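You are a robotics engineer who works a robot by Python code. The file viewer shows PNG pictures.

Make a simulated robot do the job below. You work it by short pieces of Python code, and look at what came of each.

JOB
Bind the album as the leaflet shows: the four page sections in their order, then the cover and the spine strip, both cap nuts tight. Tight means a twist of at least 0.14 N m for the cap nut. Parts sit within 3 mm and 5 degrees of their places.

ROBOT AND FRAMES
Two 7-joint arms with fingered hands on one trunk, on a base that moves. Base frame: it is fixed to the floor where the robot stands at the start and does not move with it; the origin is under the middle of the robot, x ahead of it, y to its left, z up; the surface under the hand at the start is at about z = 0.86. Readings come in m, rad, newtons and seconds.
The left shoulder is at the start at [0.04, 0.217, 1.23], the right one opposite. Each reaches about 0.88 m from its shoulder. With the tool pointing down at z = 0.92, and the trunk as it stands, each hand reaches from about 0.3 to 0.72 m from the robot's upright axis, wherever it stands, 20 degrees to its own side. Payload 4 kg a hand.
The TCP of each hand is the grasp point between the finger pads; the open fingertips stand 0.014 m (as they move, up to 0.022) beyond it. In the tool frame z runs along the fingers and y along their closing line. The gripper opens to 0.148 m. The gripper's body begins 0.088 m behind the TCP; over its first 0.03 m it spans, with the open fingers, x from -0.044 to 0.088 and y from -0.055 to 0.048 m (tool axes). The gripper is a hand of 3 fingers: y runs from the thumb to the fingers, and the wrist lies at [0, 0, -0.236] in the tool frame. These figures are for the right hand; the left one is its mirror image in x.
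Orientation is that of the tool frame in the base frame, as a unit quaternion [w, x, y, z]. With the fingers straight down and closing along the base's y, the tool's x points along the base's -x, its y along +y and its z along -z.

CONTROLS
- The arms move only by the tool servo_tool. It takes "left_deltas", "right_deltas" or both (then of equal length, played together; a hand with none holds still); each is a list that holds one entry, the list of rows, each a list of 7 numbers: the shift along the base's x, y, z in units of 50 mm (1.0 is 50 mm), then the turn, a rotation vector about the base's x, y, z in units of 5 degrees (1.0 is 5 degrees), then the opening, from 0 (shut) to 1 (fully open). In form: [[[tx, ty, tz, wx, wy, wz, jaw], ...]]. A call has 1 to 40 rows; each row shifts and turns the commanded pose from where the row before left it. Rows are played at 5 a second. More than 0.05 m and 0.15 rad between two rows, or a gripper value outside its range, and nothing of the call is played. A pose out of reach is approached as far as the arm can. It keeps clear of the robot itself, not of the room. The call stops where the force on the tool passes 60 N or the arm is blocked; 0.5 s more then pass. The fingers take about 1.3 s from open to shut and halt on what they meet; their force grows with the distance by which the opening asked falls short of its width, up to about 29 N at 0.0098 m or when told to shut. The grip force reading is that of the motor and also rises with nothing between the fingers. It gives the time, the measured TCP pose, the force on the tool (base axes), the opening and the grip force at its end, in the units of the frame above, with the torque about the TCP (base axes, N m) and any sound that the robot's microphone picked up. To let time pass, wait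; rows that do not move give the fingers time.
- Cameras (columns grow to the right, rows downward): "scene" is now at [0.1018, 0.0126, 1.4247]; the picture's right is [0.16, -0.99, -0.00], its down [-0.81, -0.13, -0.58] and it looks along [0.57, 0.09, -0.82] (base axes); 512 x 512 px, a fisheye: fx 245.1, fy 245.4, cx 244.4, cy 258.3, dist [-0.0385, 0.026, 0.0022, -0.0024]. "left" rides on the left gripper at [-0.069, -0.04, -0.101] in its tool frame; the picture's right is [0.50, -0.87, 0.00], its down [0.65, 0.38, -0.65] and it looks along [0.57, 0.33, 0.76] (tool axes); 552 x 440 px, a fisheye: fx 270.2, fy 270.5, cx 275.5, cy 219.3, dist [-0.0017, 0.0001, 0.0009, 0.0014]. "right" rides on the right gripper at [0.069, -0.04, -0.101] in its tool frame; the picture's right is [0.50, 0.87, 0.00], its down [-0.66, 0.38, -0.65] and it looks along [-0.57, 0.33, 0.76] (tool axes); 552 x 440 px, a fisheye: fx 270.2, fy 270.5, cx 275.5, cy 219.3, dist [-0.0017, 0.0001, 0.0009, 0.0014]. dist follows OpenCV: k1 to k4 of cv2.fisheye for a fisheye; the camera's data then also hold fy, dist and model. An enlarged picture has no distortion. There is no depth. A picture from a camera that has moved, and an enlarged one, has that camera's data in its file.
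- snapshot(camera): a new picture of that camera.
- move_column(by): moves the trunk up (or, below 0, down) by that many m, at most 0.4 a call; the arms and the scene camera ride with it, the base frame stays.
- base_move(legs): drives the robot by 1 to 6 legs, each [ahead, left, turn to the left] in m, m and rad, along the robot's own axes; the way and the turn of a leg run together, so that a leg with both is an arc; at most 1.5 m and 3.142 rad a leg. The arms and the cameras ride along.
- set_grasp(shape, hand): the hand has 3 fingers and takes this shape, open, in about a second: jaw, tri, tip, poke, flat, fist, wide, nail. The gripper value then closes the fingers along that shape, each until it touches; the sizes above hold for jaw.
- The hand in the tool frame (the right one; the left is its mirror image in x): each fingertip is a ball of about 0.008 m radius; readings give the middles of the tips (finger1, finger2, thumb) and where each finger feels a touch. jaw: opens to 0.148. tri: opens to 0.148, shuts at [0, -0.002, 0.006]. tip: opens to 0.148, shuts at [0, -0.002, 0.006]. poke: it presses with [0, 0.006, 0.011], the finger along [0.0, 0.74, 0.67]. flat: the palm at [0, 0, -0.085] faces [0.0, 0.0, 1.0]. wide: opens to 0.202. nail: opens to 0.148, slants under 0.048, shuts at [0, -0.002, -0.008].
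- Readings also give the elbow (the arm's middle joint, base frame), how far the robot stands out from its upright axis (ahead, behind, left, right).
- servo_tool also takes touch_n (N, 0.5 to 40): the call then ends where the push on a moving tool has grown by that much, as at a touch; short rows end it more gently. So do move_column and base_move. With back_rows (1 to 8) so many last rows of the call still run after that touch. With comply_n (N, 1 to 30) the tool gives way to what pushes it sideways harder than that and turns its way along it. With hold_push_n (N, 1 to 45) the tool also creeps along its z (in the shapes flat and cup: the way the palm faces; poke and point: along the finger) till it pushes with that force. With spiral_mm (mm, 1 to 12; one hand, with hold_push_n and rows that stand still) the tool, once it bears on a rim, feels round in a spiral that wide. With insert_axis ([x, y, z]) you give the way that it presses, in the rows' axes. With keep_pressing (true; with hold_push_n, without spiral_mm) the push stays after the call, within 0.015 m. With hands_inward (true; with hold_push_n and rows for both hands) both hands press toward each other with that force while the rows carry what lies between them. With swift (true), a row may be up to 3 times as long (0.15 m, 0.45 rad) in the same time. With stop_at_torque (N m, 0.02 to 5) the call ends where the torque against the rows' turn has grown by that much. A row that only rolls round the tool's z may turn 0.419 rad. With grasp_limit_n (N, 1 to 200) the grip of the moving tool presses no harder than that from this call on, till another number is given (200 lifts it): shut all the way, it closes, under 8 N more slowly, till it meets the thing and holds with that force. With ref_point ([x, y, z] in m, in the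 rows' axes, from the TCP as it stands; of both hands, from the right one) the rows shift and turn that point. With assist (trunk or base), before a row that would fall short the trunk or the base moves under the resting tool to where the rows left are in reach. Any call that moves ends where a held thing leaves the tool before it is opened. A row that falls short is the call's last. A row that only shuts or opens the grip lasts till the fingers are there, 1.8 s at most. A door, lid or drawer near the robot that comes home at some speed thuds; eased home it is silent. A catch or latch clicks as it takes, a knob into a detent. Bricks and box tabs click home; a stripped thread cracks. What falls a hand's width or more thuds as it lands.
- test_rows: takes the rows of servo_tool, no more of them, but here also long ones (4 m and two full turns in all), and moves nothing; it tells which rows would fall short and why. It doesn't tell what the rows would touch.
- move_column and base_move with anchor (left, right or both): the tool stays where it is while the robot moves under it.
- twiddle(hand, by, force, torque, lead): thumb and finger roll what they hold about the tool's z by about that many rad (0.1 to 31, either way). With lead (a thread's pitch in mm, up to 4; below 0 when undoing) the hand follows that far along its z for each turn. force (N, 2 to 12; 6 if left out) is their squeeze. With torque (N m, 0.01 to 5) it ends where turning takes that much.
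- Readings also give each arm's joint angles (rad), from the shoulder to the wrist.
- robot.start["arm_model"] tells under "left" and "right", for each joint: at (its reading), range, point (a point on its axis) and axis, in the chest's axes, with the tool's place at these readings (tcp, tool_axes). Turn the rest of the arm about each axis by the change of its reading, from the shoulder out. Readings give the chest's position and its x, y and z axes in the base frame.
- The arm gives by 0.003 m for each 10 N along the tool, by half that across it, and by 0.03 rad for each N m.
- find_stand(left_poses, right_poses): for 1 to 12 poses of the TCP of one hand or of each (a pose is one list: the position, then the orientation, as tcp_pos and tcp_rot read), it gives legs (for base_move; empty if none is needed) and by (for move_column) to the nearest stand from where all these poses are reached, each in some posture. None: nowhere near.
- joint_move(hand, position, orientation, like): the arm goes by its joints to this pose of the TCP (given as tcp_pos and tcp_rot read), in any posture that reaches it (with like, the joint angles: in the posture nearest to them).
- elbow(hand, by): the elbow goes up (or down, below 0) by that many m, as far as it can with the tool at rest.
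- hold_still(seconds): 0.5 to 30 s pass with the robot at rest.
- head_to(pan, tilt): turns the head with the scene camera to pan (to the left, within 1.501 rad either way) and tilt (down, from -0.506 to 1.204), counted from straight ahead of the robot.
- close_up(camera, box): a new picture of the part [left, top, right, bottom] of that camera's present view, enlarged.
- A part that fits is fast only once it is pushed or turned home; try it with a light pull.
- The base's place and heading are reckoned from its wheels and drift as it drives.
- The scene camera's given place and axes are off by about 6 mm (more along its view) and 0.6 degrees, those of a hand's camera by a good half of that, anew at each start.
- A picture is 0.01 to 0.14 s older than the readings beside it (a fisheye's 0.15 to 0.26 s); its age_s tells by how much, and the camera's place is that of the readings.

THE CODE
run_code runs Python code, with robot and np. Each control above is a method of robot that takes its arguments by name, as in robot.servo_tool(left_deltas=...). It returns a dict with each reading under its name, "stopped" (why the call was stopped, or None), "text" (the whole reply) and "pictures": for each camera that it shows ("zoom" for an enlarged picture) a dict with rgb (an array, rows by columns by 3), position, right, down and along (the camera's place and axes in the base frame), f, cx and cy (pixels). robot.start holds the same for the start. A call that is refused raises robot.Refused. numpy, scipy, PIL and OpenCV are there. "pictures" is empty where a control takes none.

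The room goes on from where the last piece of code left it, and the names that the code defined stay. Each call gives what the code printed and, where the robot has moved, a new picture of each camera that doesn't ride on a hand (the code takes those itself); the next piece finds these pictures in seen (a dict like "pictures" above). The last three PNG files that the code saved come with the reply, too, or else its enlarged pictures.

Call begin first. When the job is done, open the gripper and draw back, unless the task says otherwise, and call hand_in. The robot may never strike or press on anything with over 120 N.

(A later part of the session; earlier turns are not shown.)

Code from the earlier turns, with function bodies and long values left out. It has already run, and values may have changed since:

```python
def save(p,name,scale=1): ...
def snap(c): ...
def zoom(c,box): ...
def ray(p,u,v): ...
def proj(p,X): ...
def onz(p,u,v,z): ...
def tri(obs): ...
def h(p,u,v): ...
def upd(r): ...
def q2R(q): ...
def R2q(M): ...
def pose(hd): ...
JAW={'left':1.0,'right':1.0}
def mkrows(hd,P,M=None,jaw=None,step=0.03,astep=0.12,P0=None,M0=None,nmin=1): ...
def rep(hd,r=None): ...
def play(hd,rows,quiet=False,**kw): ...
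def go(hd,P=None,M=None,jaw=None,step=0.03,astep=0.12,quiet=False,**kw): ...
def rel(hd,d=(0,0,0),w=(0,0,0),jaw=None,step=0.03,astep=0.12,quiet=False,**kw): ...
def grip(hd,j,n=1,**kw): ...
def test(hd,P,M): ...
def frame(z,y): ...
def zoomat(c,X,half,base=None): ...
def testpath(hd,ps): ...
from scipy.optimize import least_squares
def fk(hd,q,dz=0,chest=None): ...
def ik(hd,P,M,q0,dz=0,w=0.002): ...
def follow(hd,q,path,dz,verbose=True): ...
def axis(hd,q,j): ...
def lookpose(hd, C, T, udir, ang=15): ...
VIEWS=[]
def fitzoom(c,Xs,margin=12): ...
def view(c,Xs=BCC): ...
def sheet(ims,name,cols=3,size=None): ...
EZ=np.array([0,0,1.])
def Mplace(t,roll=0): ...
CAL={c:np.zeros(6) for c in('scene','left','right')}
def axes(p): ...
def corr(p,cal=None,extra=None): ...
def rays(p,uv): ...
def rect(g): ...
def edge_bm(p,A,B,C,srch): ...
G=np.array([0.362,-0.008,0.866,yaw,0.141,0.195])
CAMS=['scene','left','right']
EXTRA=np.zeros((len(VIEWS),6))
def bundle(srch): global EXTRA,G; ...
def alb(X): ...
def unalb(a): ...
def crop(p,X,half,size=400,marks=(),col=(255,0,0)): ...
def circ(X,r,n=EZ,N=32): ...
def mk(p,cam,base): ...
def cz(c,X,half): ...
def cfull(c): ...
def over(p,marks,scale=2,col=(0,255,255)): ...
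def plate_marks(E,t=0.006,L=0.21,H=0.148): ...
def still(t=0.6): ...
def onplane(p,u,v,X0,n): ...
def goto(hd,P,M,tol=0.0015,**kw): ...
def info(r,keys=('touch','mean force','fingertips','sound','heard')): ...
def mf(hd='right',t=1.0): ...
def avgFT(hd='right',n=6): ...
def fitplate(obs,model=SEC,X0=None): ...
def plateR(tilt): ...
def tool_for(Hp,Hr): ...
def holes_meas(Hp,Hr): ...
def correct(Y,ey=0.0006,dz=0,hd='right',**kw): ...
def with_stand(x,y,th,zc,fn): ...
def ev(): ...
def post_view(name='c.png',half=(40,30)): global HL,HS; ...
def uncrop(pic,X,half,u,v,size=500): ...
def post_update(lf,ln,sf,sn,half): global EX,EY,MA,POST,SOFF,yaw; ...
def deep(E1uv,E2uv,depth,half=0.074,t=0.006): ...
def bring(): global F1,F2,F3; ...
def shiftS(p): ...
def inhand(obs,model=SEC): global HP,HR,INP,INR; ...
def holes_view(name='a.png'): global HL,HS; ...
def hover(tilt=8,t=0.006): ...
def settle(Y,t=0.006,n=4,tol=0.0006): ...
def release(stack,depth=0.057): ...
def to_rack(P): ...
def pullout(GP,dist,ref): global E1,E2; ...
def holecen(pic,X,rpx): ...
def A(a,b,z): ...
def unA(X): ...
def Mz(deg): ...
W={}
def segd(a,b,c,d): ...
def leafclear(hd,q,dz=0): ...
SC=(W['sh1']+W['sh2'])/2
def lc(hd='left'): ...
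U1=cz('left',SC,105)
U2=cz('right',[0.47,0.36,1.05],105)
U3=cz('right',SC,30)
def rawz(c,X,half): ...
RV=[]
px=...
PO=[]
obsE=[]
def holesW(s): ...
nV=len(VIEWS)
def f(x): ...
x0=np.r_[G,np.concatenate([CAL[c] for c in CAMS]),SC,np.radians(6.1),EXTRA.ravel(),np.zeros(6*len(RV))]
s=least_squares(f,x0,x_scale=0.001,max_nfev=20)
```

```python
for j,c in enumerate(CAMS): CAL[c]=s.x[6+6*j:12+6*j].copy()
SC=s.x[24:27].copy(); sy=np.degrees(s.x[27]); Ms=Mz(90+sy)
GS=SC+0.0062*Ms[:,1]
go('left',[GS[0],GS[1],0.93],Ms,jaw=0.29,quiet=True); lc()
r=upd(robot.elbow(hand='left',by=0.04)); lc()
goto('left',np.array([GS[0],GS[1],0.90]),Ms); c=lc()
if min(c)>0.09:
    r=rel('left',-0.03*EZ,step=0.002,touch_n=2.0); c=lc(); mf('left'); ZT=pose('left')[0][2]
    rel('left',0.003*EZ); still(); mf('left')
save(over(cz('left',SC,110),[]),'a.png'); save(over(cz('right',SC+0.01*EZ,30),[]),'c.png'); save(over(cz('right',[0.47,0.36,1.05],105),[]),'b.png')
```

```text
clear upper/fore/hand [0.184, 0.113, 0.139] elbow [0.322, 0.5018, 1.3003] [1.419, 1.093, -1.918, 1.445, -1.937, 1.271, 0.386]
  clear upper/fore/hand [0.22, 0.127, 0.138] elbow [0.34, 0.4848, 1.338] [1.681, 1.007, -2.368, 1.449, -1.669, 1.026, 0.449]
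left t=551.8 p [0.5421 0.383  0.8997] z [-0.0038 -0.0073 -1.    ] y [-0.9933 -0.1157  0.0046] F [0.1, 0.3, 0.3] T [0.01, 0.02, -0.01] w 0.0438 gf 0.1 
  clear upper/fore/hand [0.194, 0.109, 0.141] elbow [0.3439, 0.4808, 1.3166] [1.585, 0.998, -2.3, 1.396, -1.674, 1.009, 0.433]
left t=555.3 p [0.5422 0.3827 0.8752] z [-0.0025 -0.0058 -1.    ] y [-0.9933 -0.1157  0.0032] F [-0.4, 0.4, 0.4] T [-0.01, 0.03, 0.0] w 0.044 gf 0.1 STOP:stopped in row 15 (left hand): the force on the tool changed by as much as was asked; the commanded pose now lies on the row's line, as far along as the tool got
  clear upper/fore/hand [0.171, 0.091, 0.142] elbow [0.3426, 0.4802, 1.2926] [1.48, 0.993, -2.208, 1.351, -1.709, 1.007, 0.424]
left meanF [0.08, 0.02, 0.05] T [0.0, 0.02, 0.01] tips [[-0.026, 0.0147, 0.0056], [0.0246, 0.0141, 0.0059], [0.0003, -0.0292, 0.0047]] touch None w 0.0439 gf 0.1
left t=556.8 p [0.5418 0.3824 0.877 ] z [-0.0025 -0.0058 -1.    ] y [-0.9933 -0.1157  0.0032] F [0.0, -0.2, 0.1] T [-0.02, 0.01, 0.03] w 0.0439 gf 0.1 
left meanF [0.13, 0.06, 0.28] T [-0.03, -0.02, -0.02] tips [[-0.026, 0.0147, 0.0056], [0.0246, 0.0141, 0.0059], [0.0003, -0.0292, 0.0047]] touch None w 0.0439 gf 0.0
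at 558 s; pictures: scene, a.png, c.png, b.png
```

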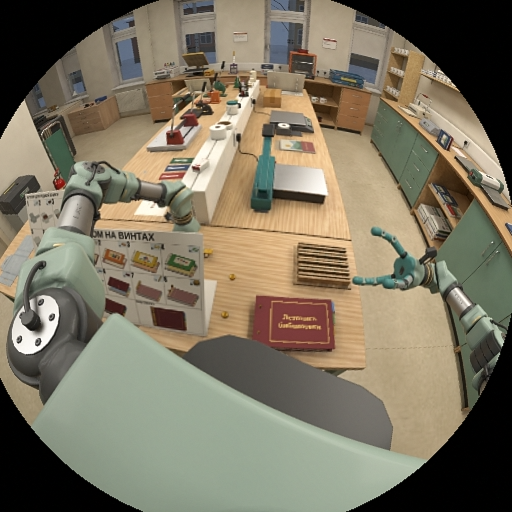

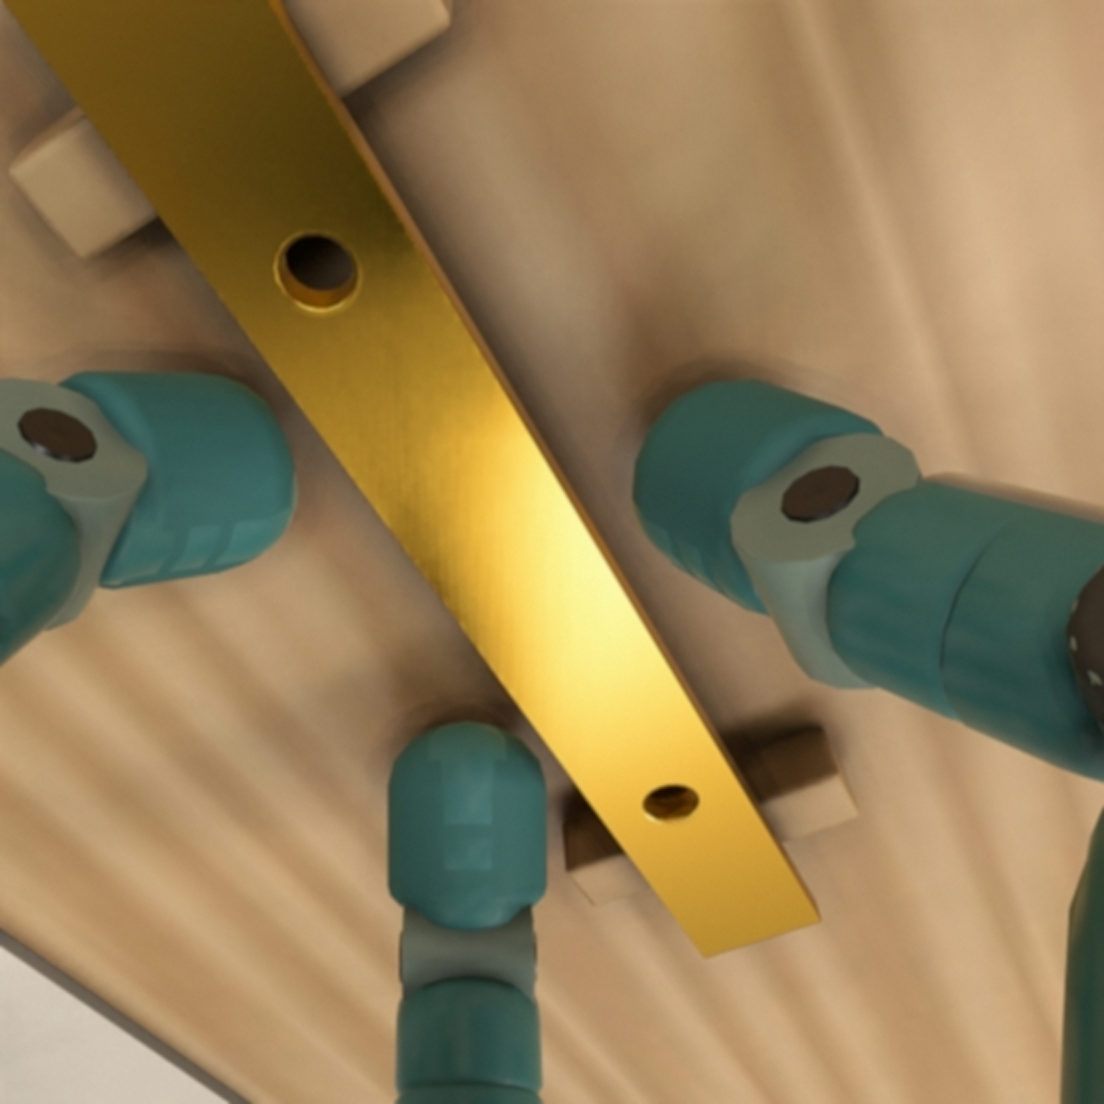

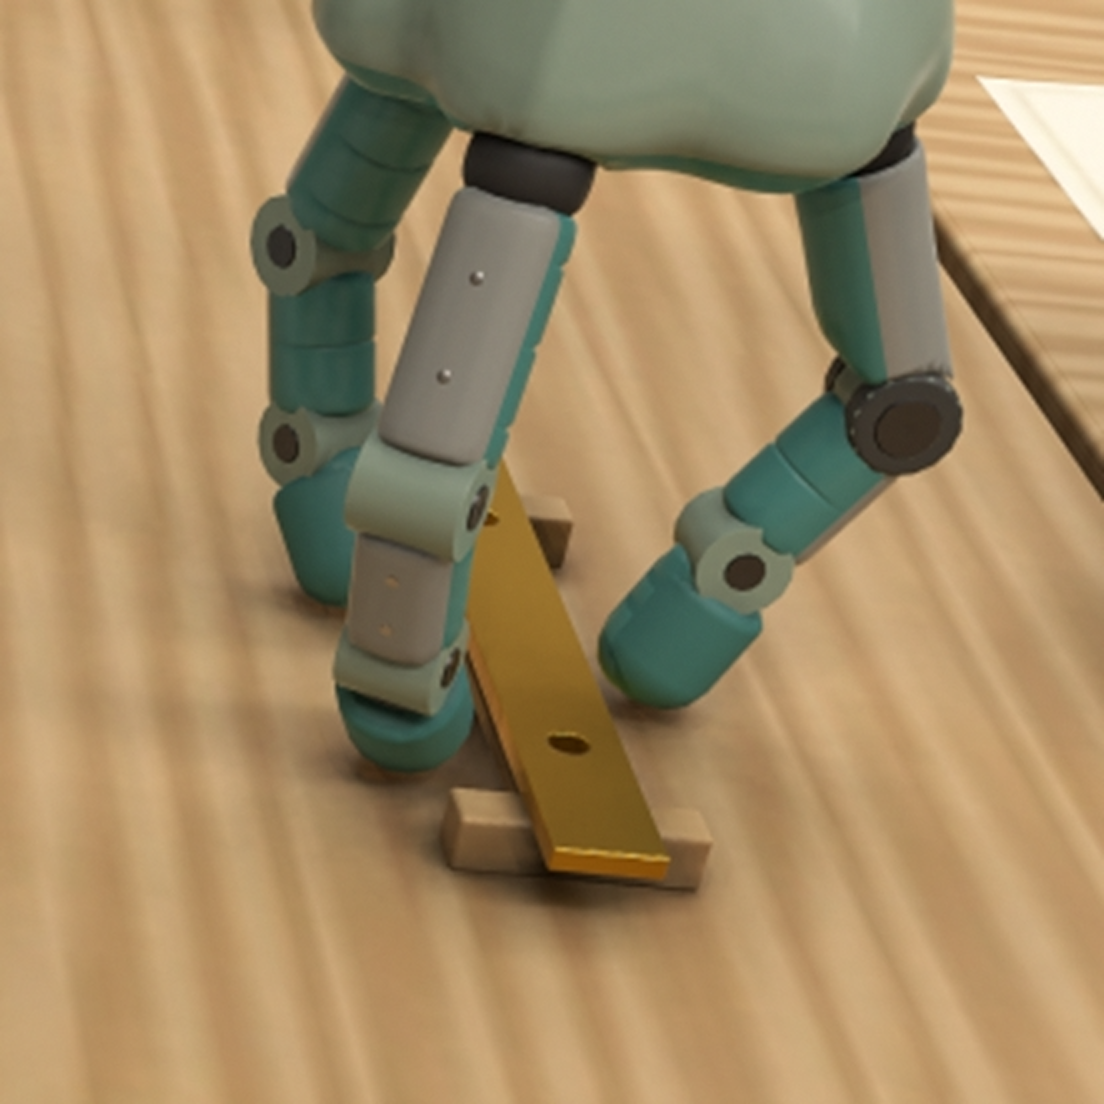

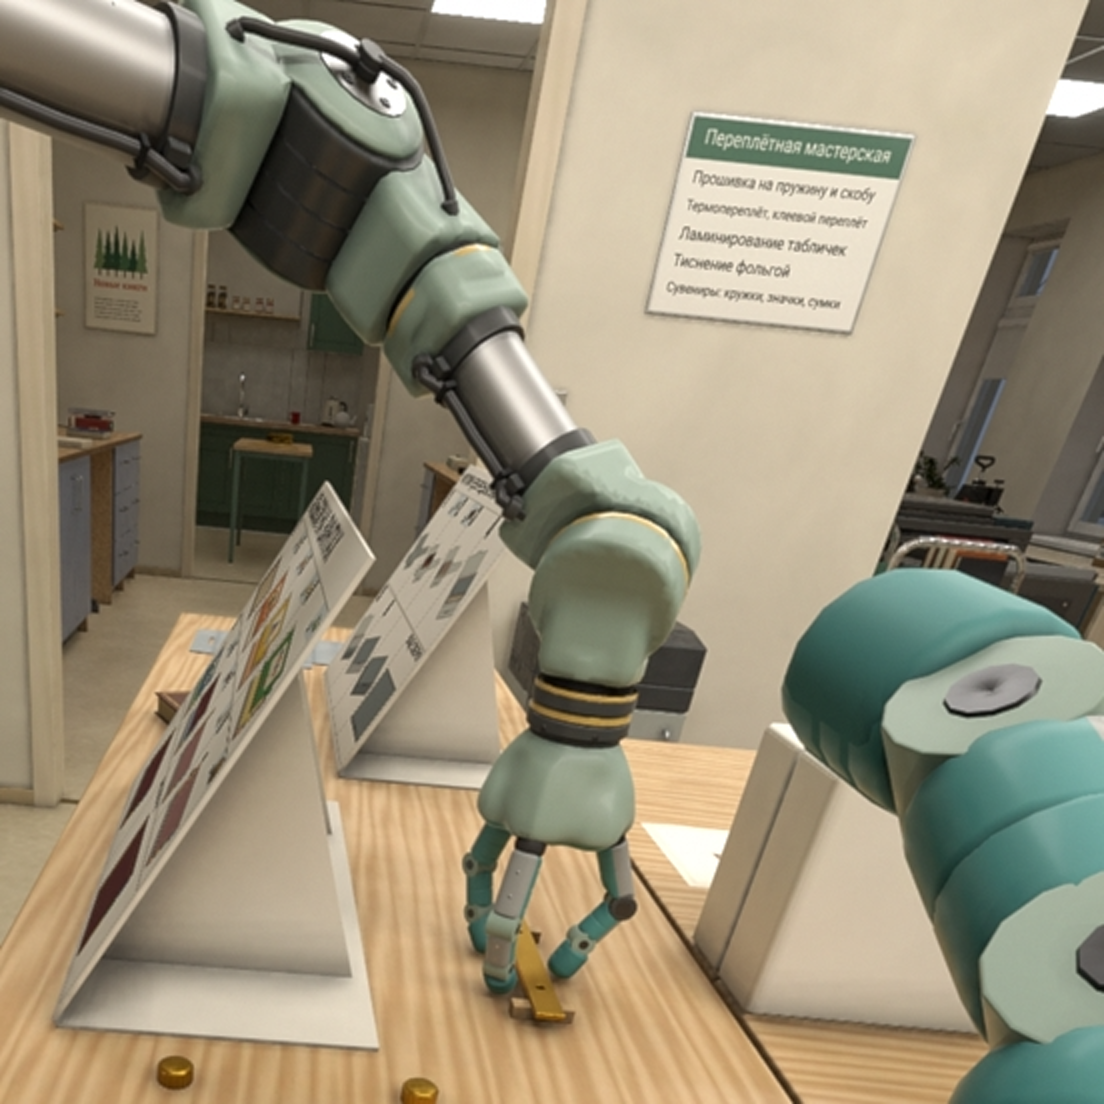

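```python
rel('left',-0.0008*EZ,quiet=True)
play('left',[[0,0,0,0,0,0,j] for j in (0.25,0.22,0.19,0.16,0.15,0.15)]); mf('left')
r=rel('left',0.012*EZ,step=0.003); mf('left')
V1=cz('left',SC+0.012*EZ,110); save(over(V1,[]),'a.png'); V2=cz('right',SC+0.015*EZ,30); save(over(V2,[]),'c.png')
```

```text
left t=560.9 p [0.5423 0.3823 0.878 ] z [-0.0025 -0.0058 -1.    ] y [-0.9933 -0.1157  0.0032] F [-0.7, 1.0, 4.3] T [0.01, 0.01, 0.0] w 0.0251 gf 9.9 
    left_touch: [[-0.0066, 0.0042, 0.0045], [0.0046, 0.0043, 0.0055], [0.0001, -0.0142, 0.0048]]
left meanF [-0.43, 0.28, 5.2] T [0.0, -0.02, 0.0] tips [[-0.0067, 0.0076, 0.0008], [0.0061, 0.0085, 0.0012], [-0.0002, -0.0199, 0.0049]] touch [[-0.0062, 0.0043, 0.0051], [0.005, 0.0037, 0.0045], [0.0008, -0.0155, 0.0055]] w 0.0254 gf 9.2
left t=563.2 p [0.5415 0.3827 0.8889] z [-0.0053 -0.006  -1.    ] y [-0.9936 -0.1129  0.006 ] F [0.1, -0.4, -1.3] T [-0.03, 0.0, 0.0] w 0.0246 gf 7.6 
    left_touch: [[-0.0069, 0.0046, 0.01], [0.0069, 0.0034, 0.0105], [-0.0005, -0.0139, 0.0054]]
left meanF [-0.04, -0.1, -0.87] T [0.02, 0.0, -0.01] tips [[-0.0085, 0.0094, 0.003], [0.0092, 0.0085, 0.003], [0.0005, -0.0192, 0.0045]] touch [[-0.0088, 0.0039, 0.0106], [0.0087, 0.0042, 0.0117], [-0.0005, -0.0125, 0.0072]] w 0.0244 gf 6.1
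at 564 s; pictures: scene, a.png, c.png
```

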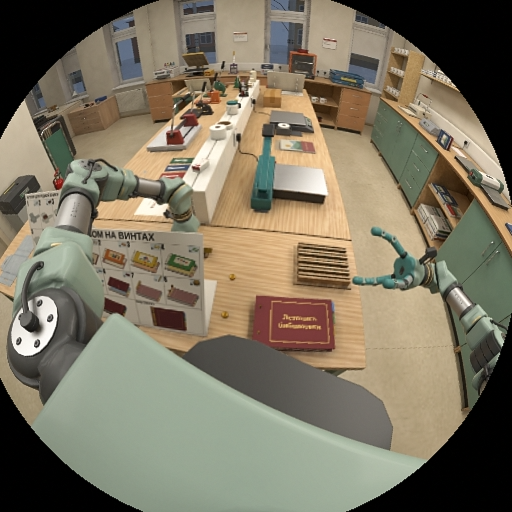

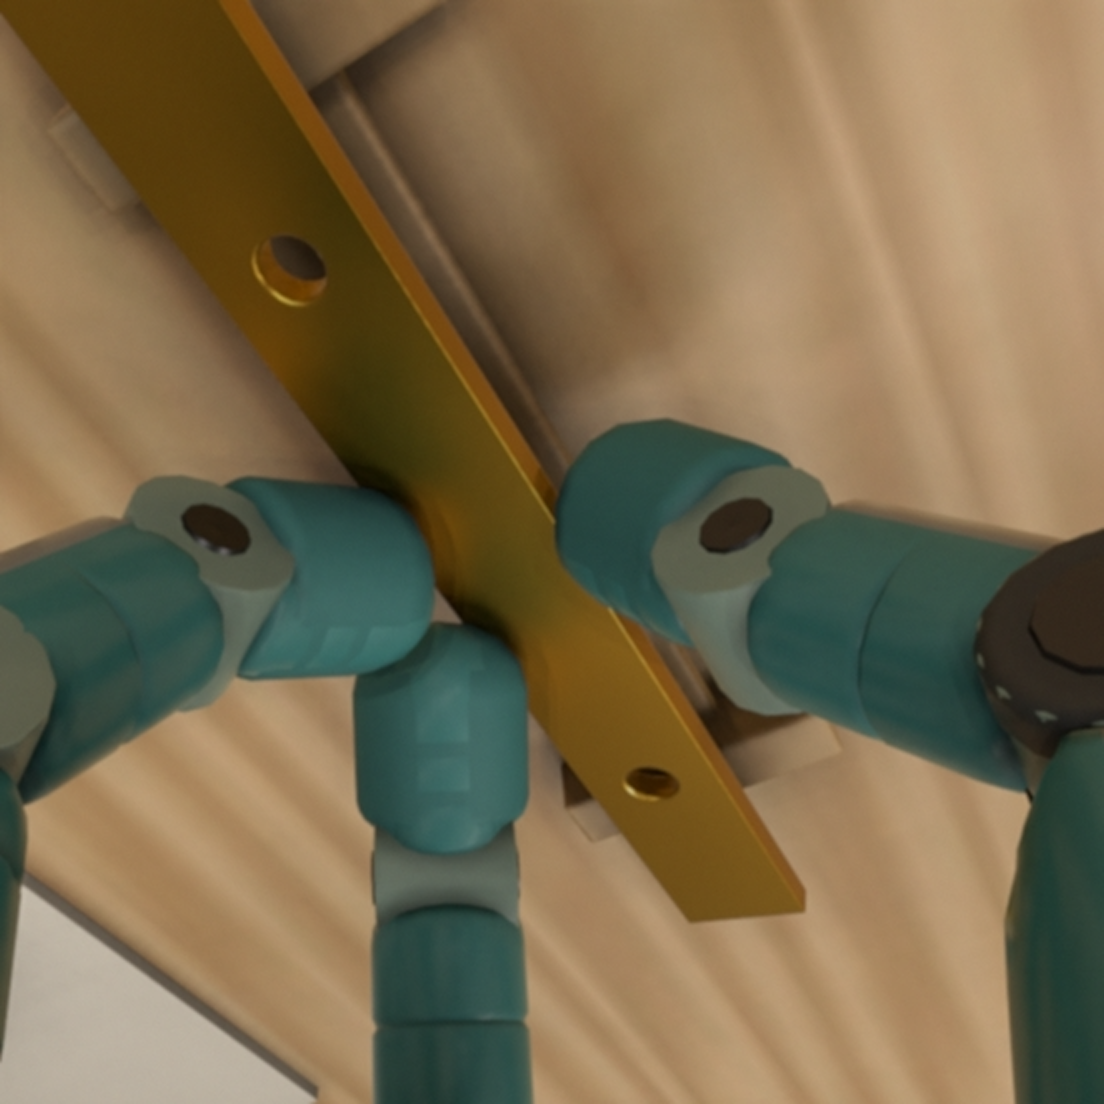

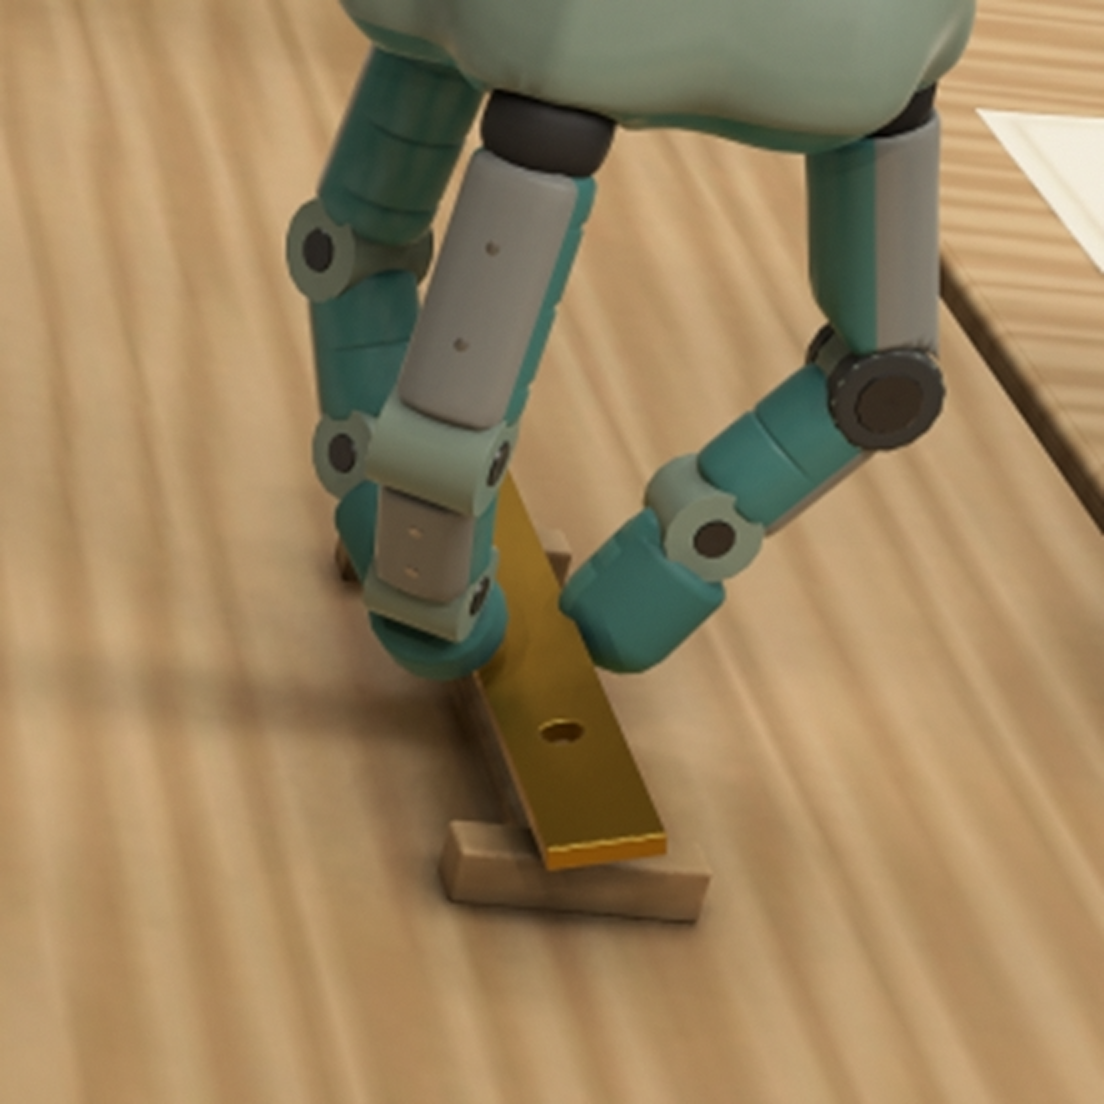

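```python
r=rel('left',-0.008*EZ,step=0.002,touch_n=2.0); mf('left')
grip('left',0.29,n=2); mf('left')
V1=cz('left',SC,110); save(over(V1,[]),'a.png'); V2=cz('right',SC+0.01*EZ,30); save(over(V2,[]),'c.png')
```

```text
left t=565.7 p [0.5432 0.3815 0.8848] z [-0.0053 -0.006  -1.    ] y [-0.9934 -0.1144  0.006 ] F [-0.4, -0.7, 0.8] T [-0.01, 0.02, 0.0] w 0.0238 gf 2.4 STOP:stopped in row 4 (left hand): the force on the tool changed by as much as was asked; the commanded pose now lies on the row's line, as far along as the tool got
    left_touch: [[-0.0127, 0.0059, 0.0127], [0.0132, 0.0057, 0.0118], [-0.0001, -0.0136, 0.0073]]
left meanF [-0.33, 0.27, 1.51] T [-0.02, 0.03, -0.02] tips [[-0.0127, 0.0088, 0.0039], [0.0135, 0.0092, 0.0049], [0.0006, -0.0192, 0.0065]] touch [[-0.0128, 0.0052, 0.0106], [0.0125, 0.0049, 0.0115], [0.0004, -0.0129, 0.0084]] w 0.0222 gf 1.3
left t=567.9 p [0.5425 0.3827 0.8842] z [-0.0053 -0.006  -1.    ] y [-0.9934 -0.1144  0.006 ] F [0.1, 0.1, 0.0] T [0.0, 0.02, 0.03] w 0.0419 gf 0.0 
left meanF [-0.11, 0.17, -0.11] T [0.0, 0.0, 0.02] tips [[-0.0248, 0.0146, 0.0057], [0.0257, 0.0151, 0.0059], [0.0006, -0.029, 0.0065]] touch None w 0.0419 gf 0.0
at 569 s; pictures: scene, a.png, c.png
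```

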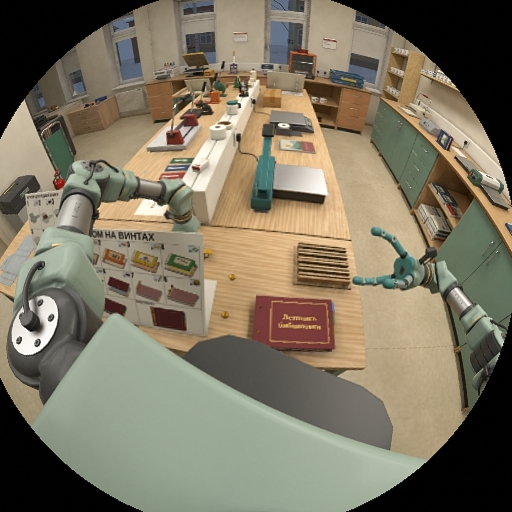

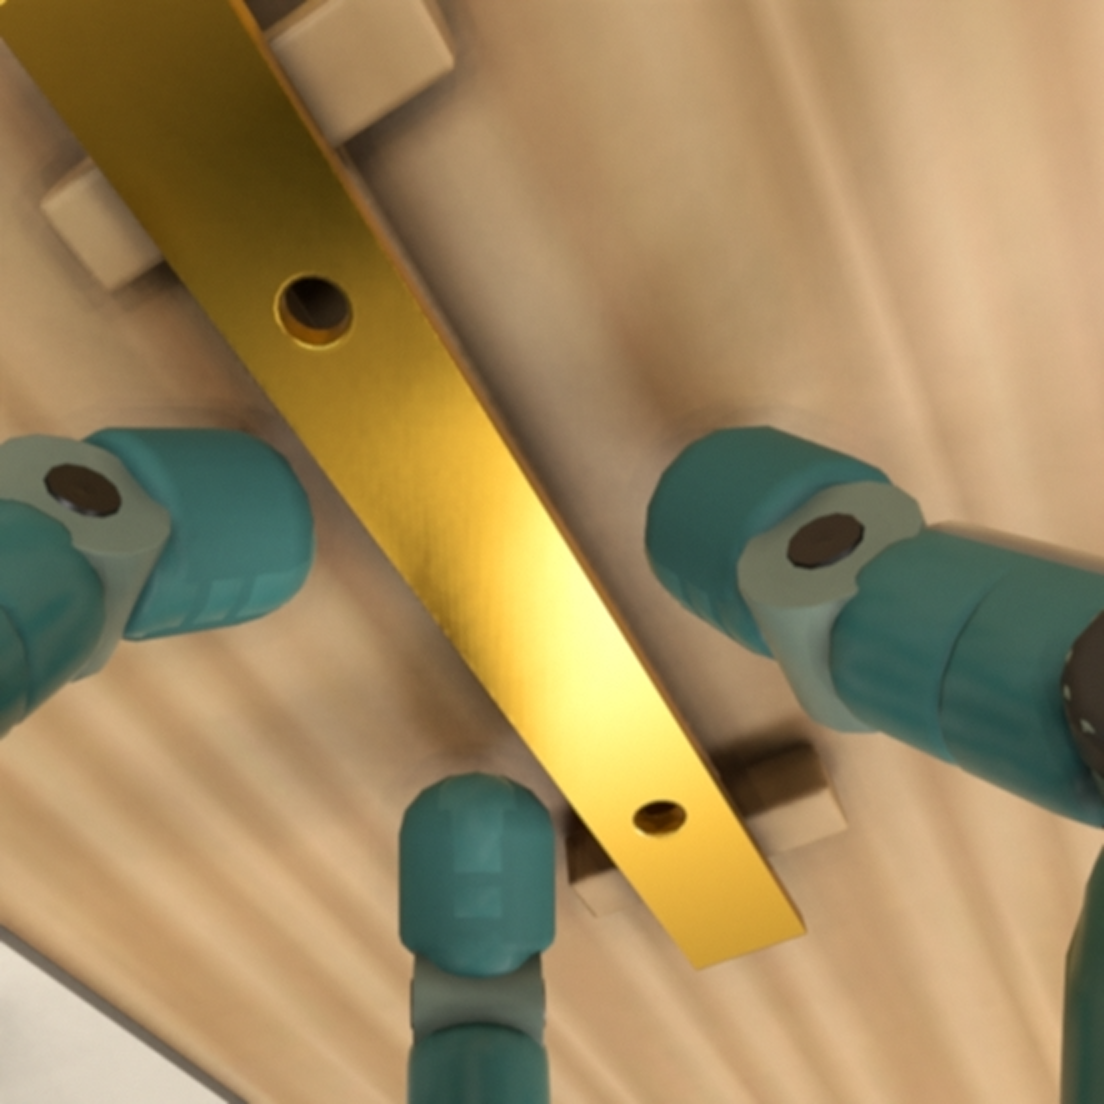

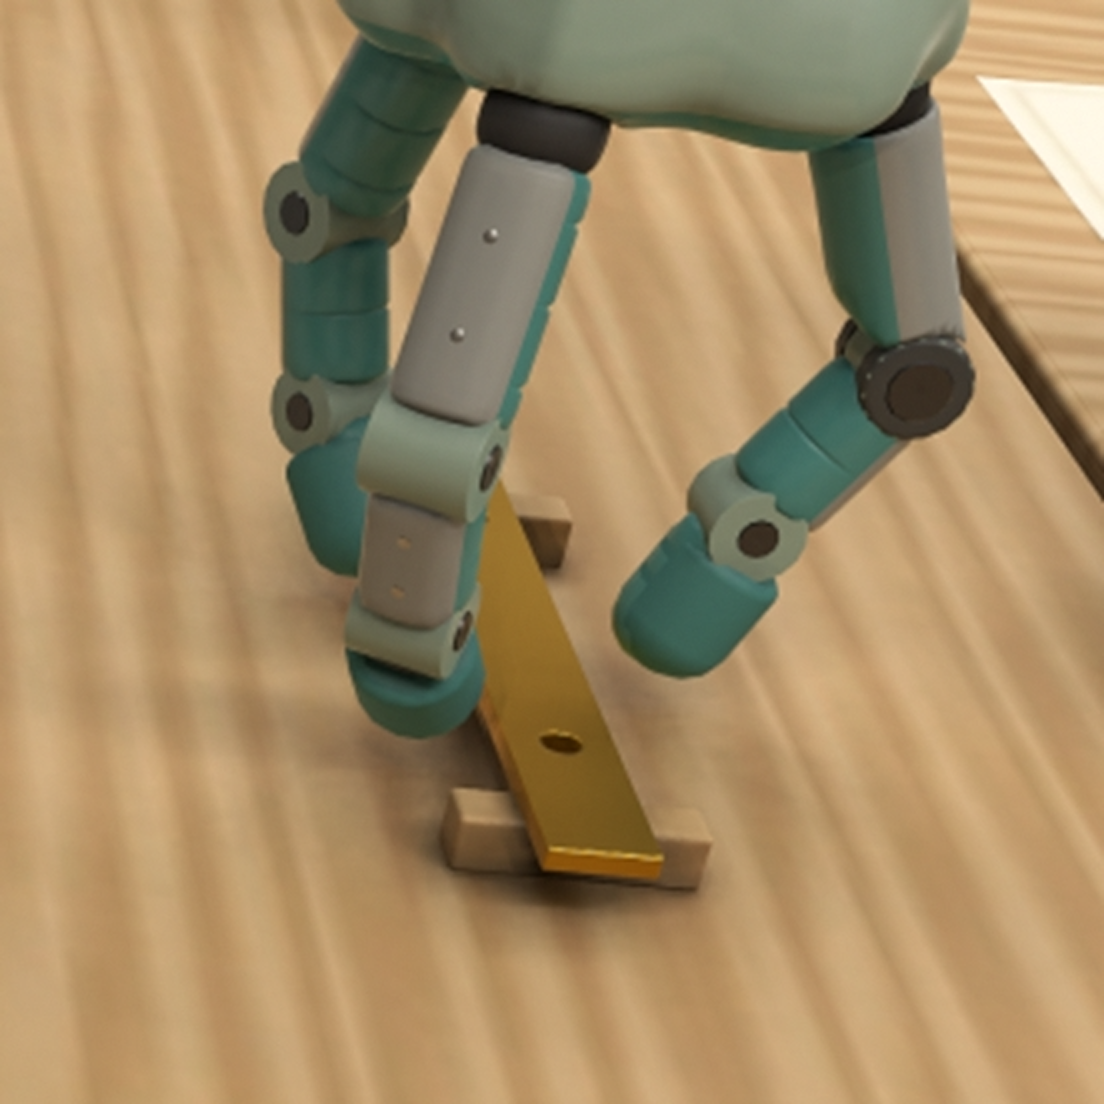

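```python
print(pose('left'), pose('right'), JAW)
```

```text
(array([0.5426, 0.3828, 0.8842]), array([[ 0.1144, -0.9934, -0.0053],
       [-0.9934, -0.1144, -0.006 ],
       [ 0.0053,  0.006 , -1.    ]])) (array([ 0.4201, -0.1385,  1.1209]), array([[ 0.4379,  0.8858, -0.1534],
       [-0.0606,  0.1994,  0.978 ],
       [ 0.897 , -0.419 ,  0.141 ]])) {'left': 0.29, 'right': 0.9}
at 569 s; pictures: none, as the robot has not moved
```

```python
still()
a=cfull('left'); b=cz('left',SC,110); c=cz('scene',SC,50); d=cz('right',SC,50)
sheet([a,b,c,d],'a.png',2,600)
mf('left'); print(SC, GS)
```

```text
left meanF [0.4, 0.18, 0.02] T [-0.01, -0.02, 0.02] tips [[-0.0248, 0.0146, 0.0057], [0.0257, 0.0151, 0.0059], [0.0006, -0.029, 0.0065]] touch None w 0.0419 gf 0.1
[0.5486 0.3841 0.8734] [0.5424 0.3834 0.8734]
at 571 s; pictures: scene, a.png
```

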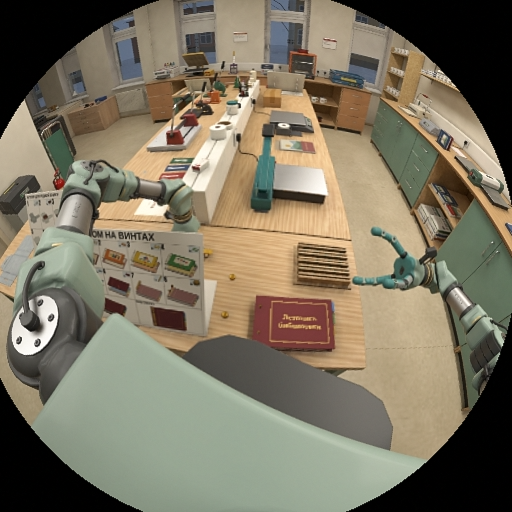

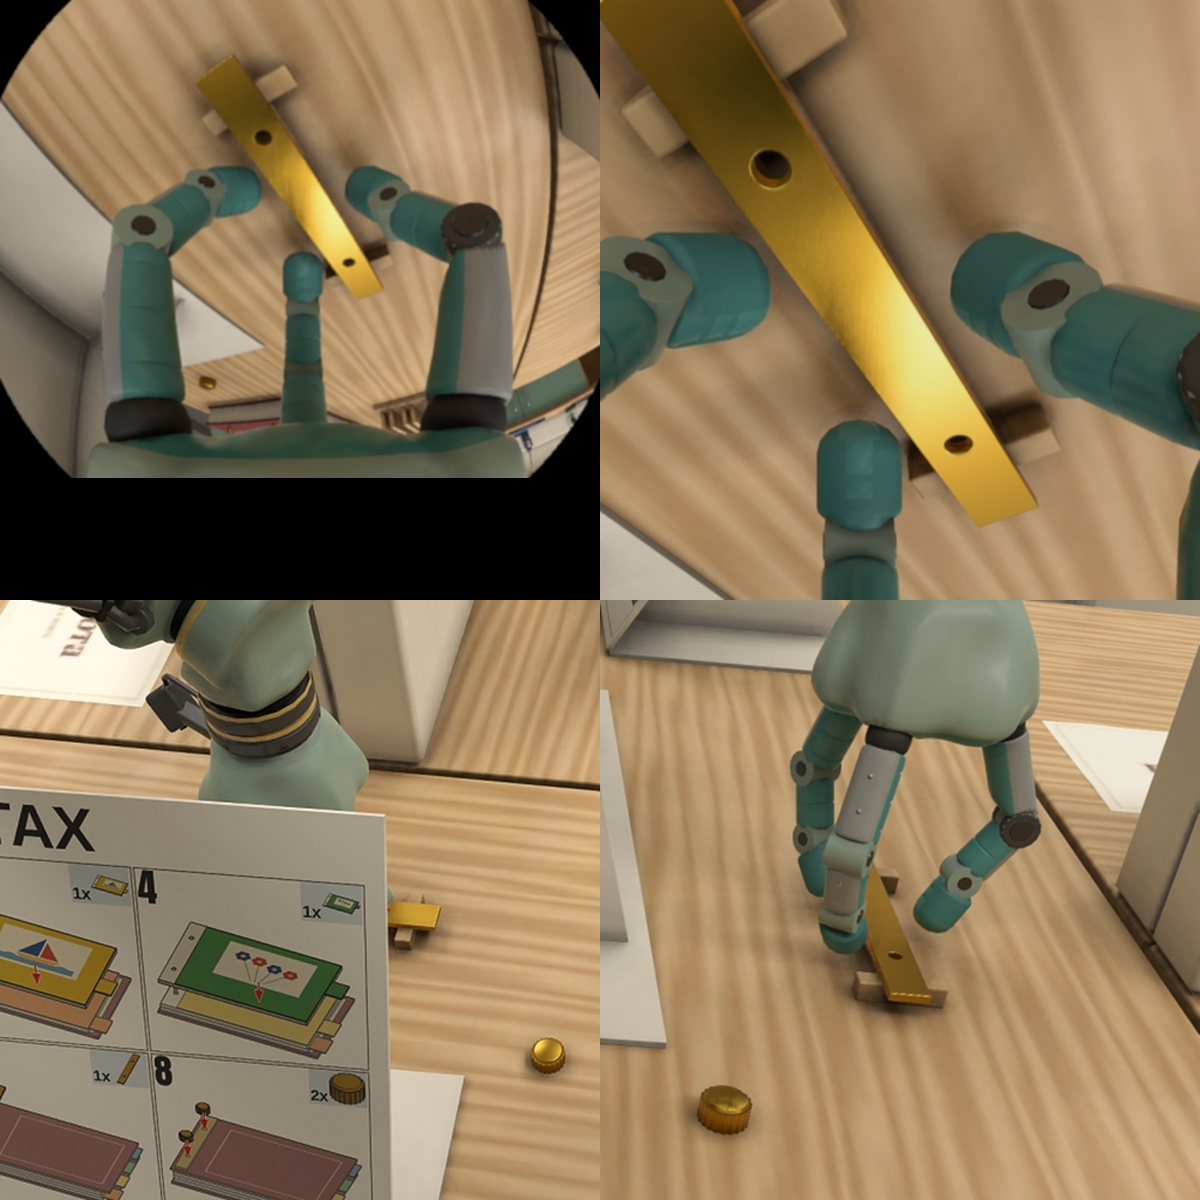

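```python
def stripmarks(C,ang,z=None):
    a=np.radians(ang); L=np.array([-np.sin(a),np.cos(a),0]); Wd=np.array([np.cos(a),np.sin(a),0]); C=np.array(C,float)
    out=[np.array([C+L*s*0.075+Wd*t*0.009 for s,t in((-1,-1),(1,-1),(1,1),(-1,1),(-1,-1))])]
    th=np.linspace(0,2*np.pi,25)
    for s in(-1,1): out.append(np.array([C+L*s*0.04+0.00325*(np.cos(t)*L+np.sin(t)*Wd) for t in th]))
    return out
SC2=np.array([0.5475,0.3841,0.8734])
save(over(b,stripmarks(SC2,6.2)),'a.png')
save(over(d,stripmarks(SC2,6.2)),'b.png')
```

```text
at 571 s; pictures: a.png, b.png
```

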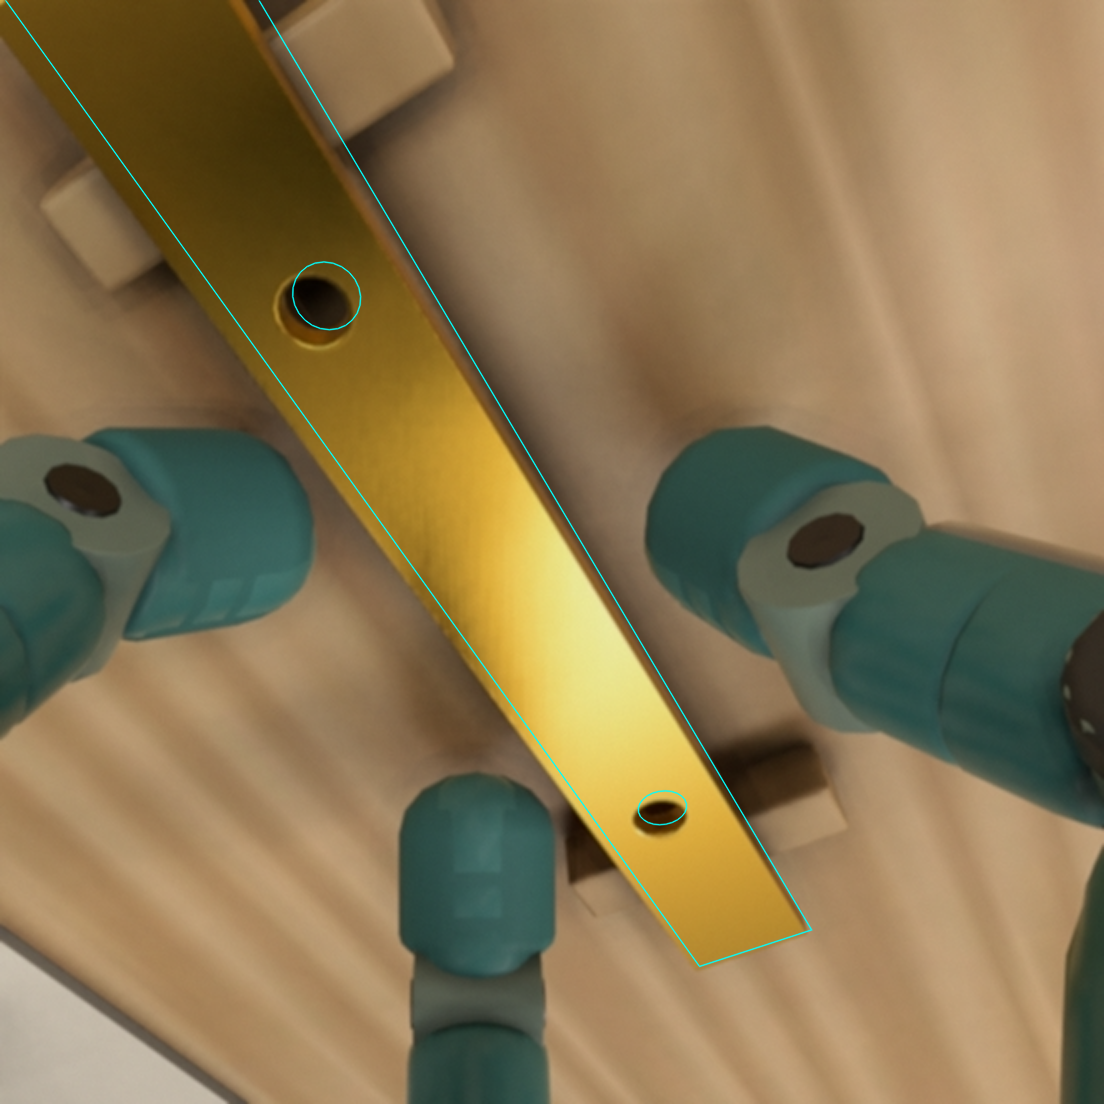

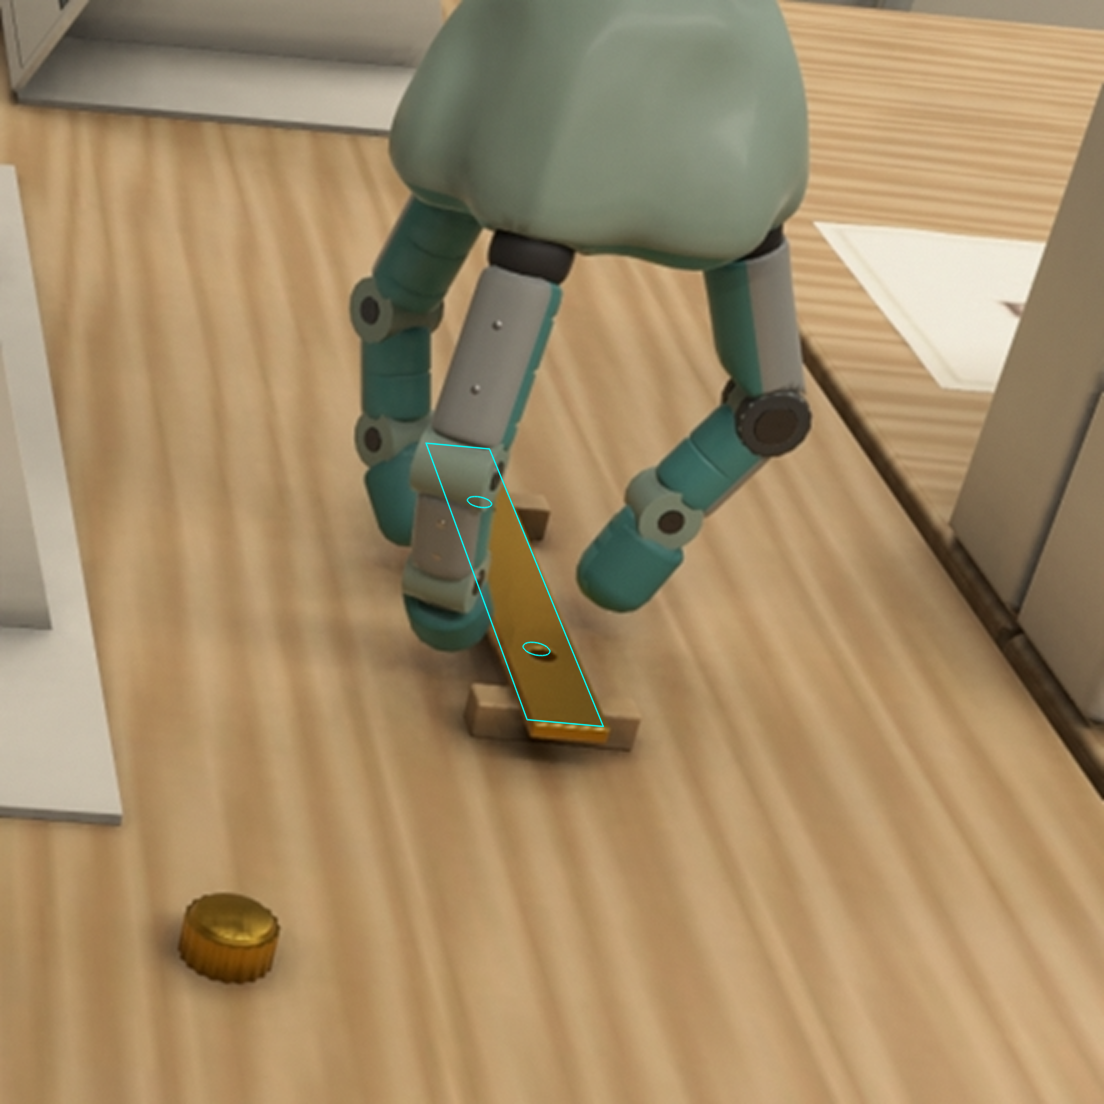

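```python
r=rel('left',(-0.0015,0,-0.004),step=0.004); still()
f0=mf('left')
r=rel('left',(0,0,-0.009),step=0.001,touch_n=1.5); print(r['stopped'])
f1=mf('left'); print(pose('left')[0]); lc()
sheet([cz('left',SC2,110),cz('right',SC2,30)],'a.png',2,600)
```

```text
left t=571.5 p [0.5415 0.3833 0.8796] z [-0.0053 -0.006  -1.    ] y [-0.9934 -0.1144  0.006 ] F [0.5, -0.4, 1.3] T [0.0, -0.05, 0.0] w 0.0419 gf 0.0 
left meanF [-0.15, 0.01, -0.18] T [-0.01, -0.03, -0.01] tips [[-0.0248, 0.0146, 0.0057], [0.0257, 0.0151, 0.0059], [0.0006, -0.029, 0.0065]] touch None w 0.0419 gf 0.1
left t=574.9 p [0.5387 0.3828 0.8757] z [-0.0025 -0.0058 -1.    ] y [-0.9936 -0.1129  0.0031] F [0.2, -0.9, 0.6] T [0.01, -0.03, 0.01] w 0.0421 gf 0.1 STOP:stopped in row 6 (left hand): the force on the tool changed by as much as was asked; the commanded pose now lies on the row's line, as far along as the tool got
stopped in row 6 (left hand): the force on the tool changed by as much as was asked; the commanded pose now lies on the row's line, as far along as the tool got
left meanF [-0.32, 0.24, -0.29] T [-0.02, 0.03, 0.0] tips [[-0.0253, 0.0134, 0.0058], [0.0257, 0.0151, 0.0059], [0.0005, -0.0307, 0.0063]] touch None w 0.042 gf 0.1
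[0.5387 0.3829 0.8758]
  clear upper/fore/hand [0.169, 0.089, 0.14] elbow [0.3357, 0.4773, 1.2865] [1.433, 1.005, -2.135, 1.347, -1.758, 1.037, 0.422]
at 576 s; pictures: scene, a.png
```

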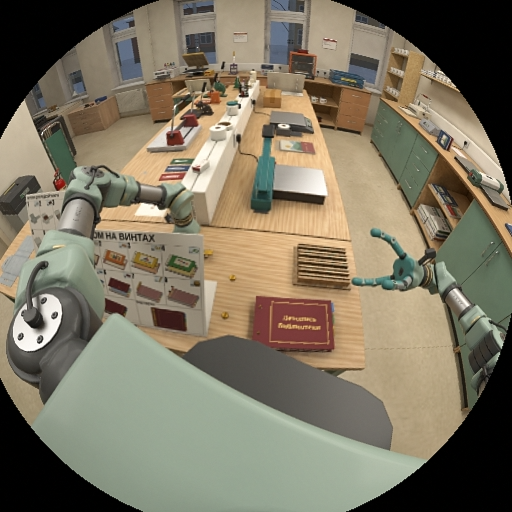

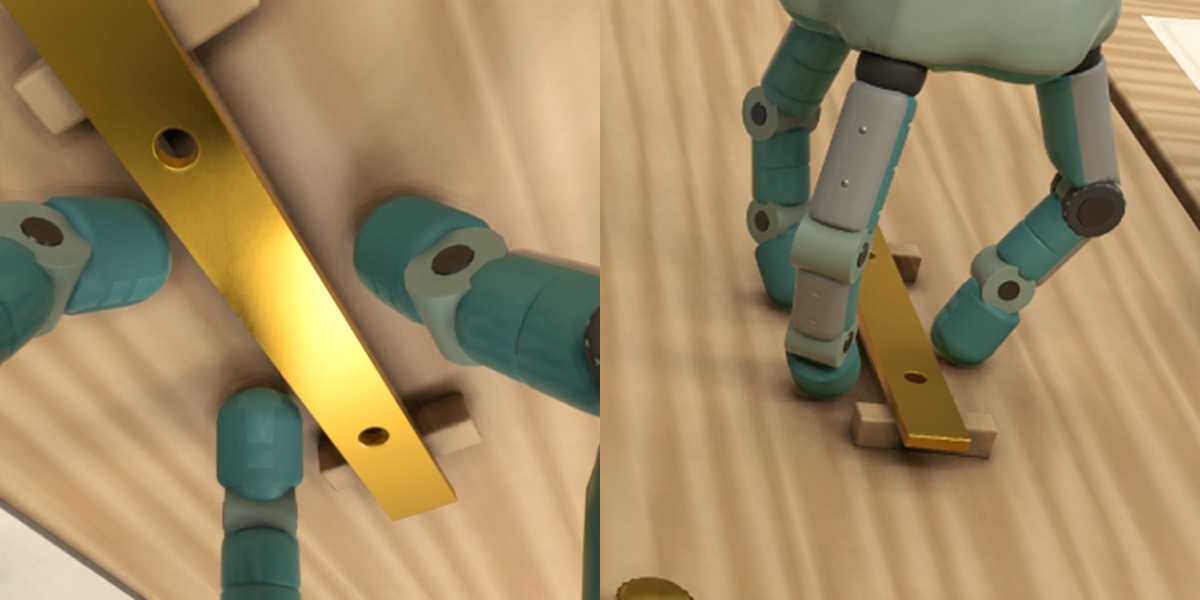

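```python
b=cz('left',SC2,110)
SC3=np.array([0.5468,0.3838,0.8734])
im0=over(b,stripmarks(SC3,6.7))
r=rel('left',(0,0,0.001),step=0.001); 
r=rel('left',(0.002,0,0),step=0.001); still(); mf('left'); print(pose('left')[0])
b=cz('left',SC2,110)
sheet([im0,over(b,stripmarks(SC3,6.7))],'a.png',2,700)
```

```text
left t=576.6 p [0.5404 0.3824 0.8766] z [-0.0025 -0.0058 -1.    ] y [-0.9933 -0.1157  0.0032] F [0.9, -0.5, -0.3] T [-0.02, 0.02, 0.02] w 0.042 gf 0.1 
left t=577.3 p [0.5424 0.3829 0.877 ] z [-0.0025 -0.0058 -1.    ] y [-0.9933 -0.1157  0.0032] F [0.5, -0.8, -0.8] T [-0.01, 0.0, 0.0] w 0.042 gf 0.1 
left meanF [0.23, -0.03, 0.3] T [0.01, 0.02, -0.01] tips [[-0.0253, 0.0134, 0.0058], [0.0257, 0.0151, 0.0059], [0.0005, -0.0307, 0.0063]] touch None w 0.042 gf 0.1
[0.5423 0.383  0.8769]
at 579 s; pictures: scene, a.png
```

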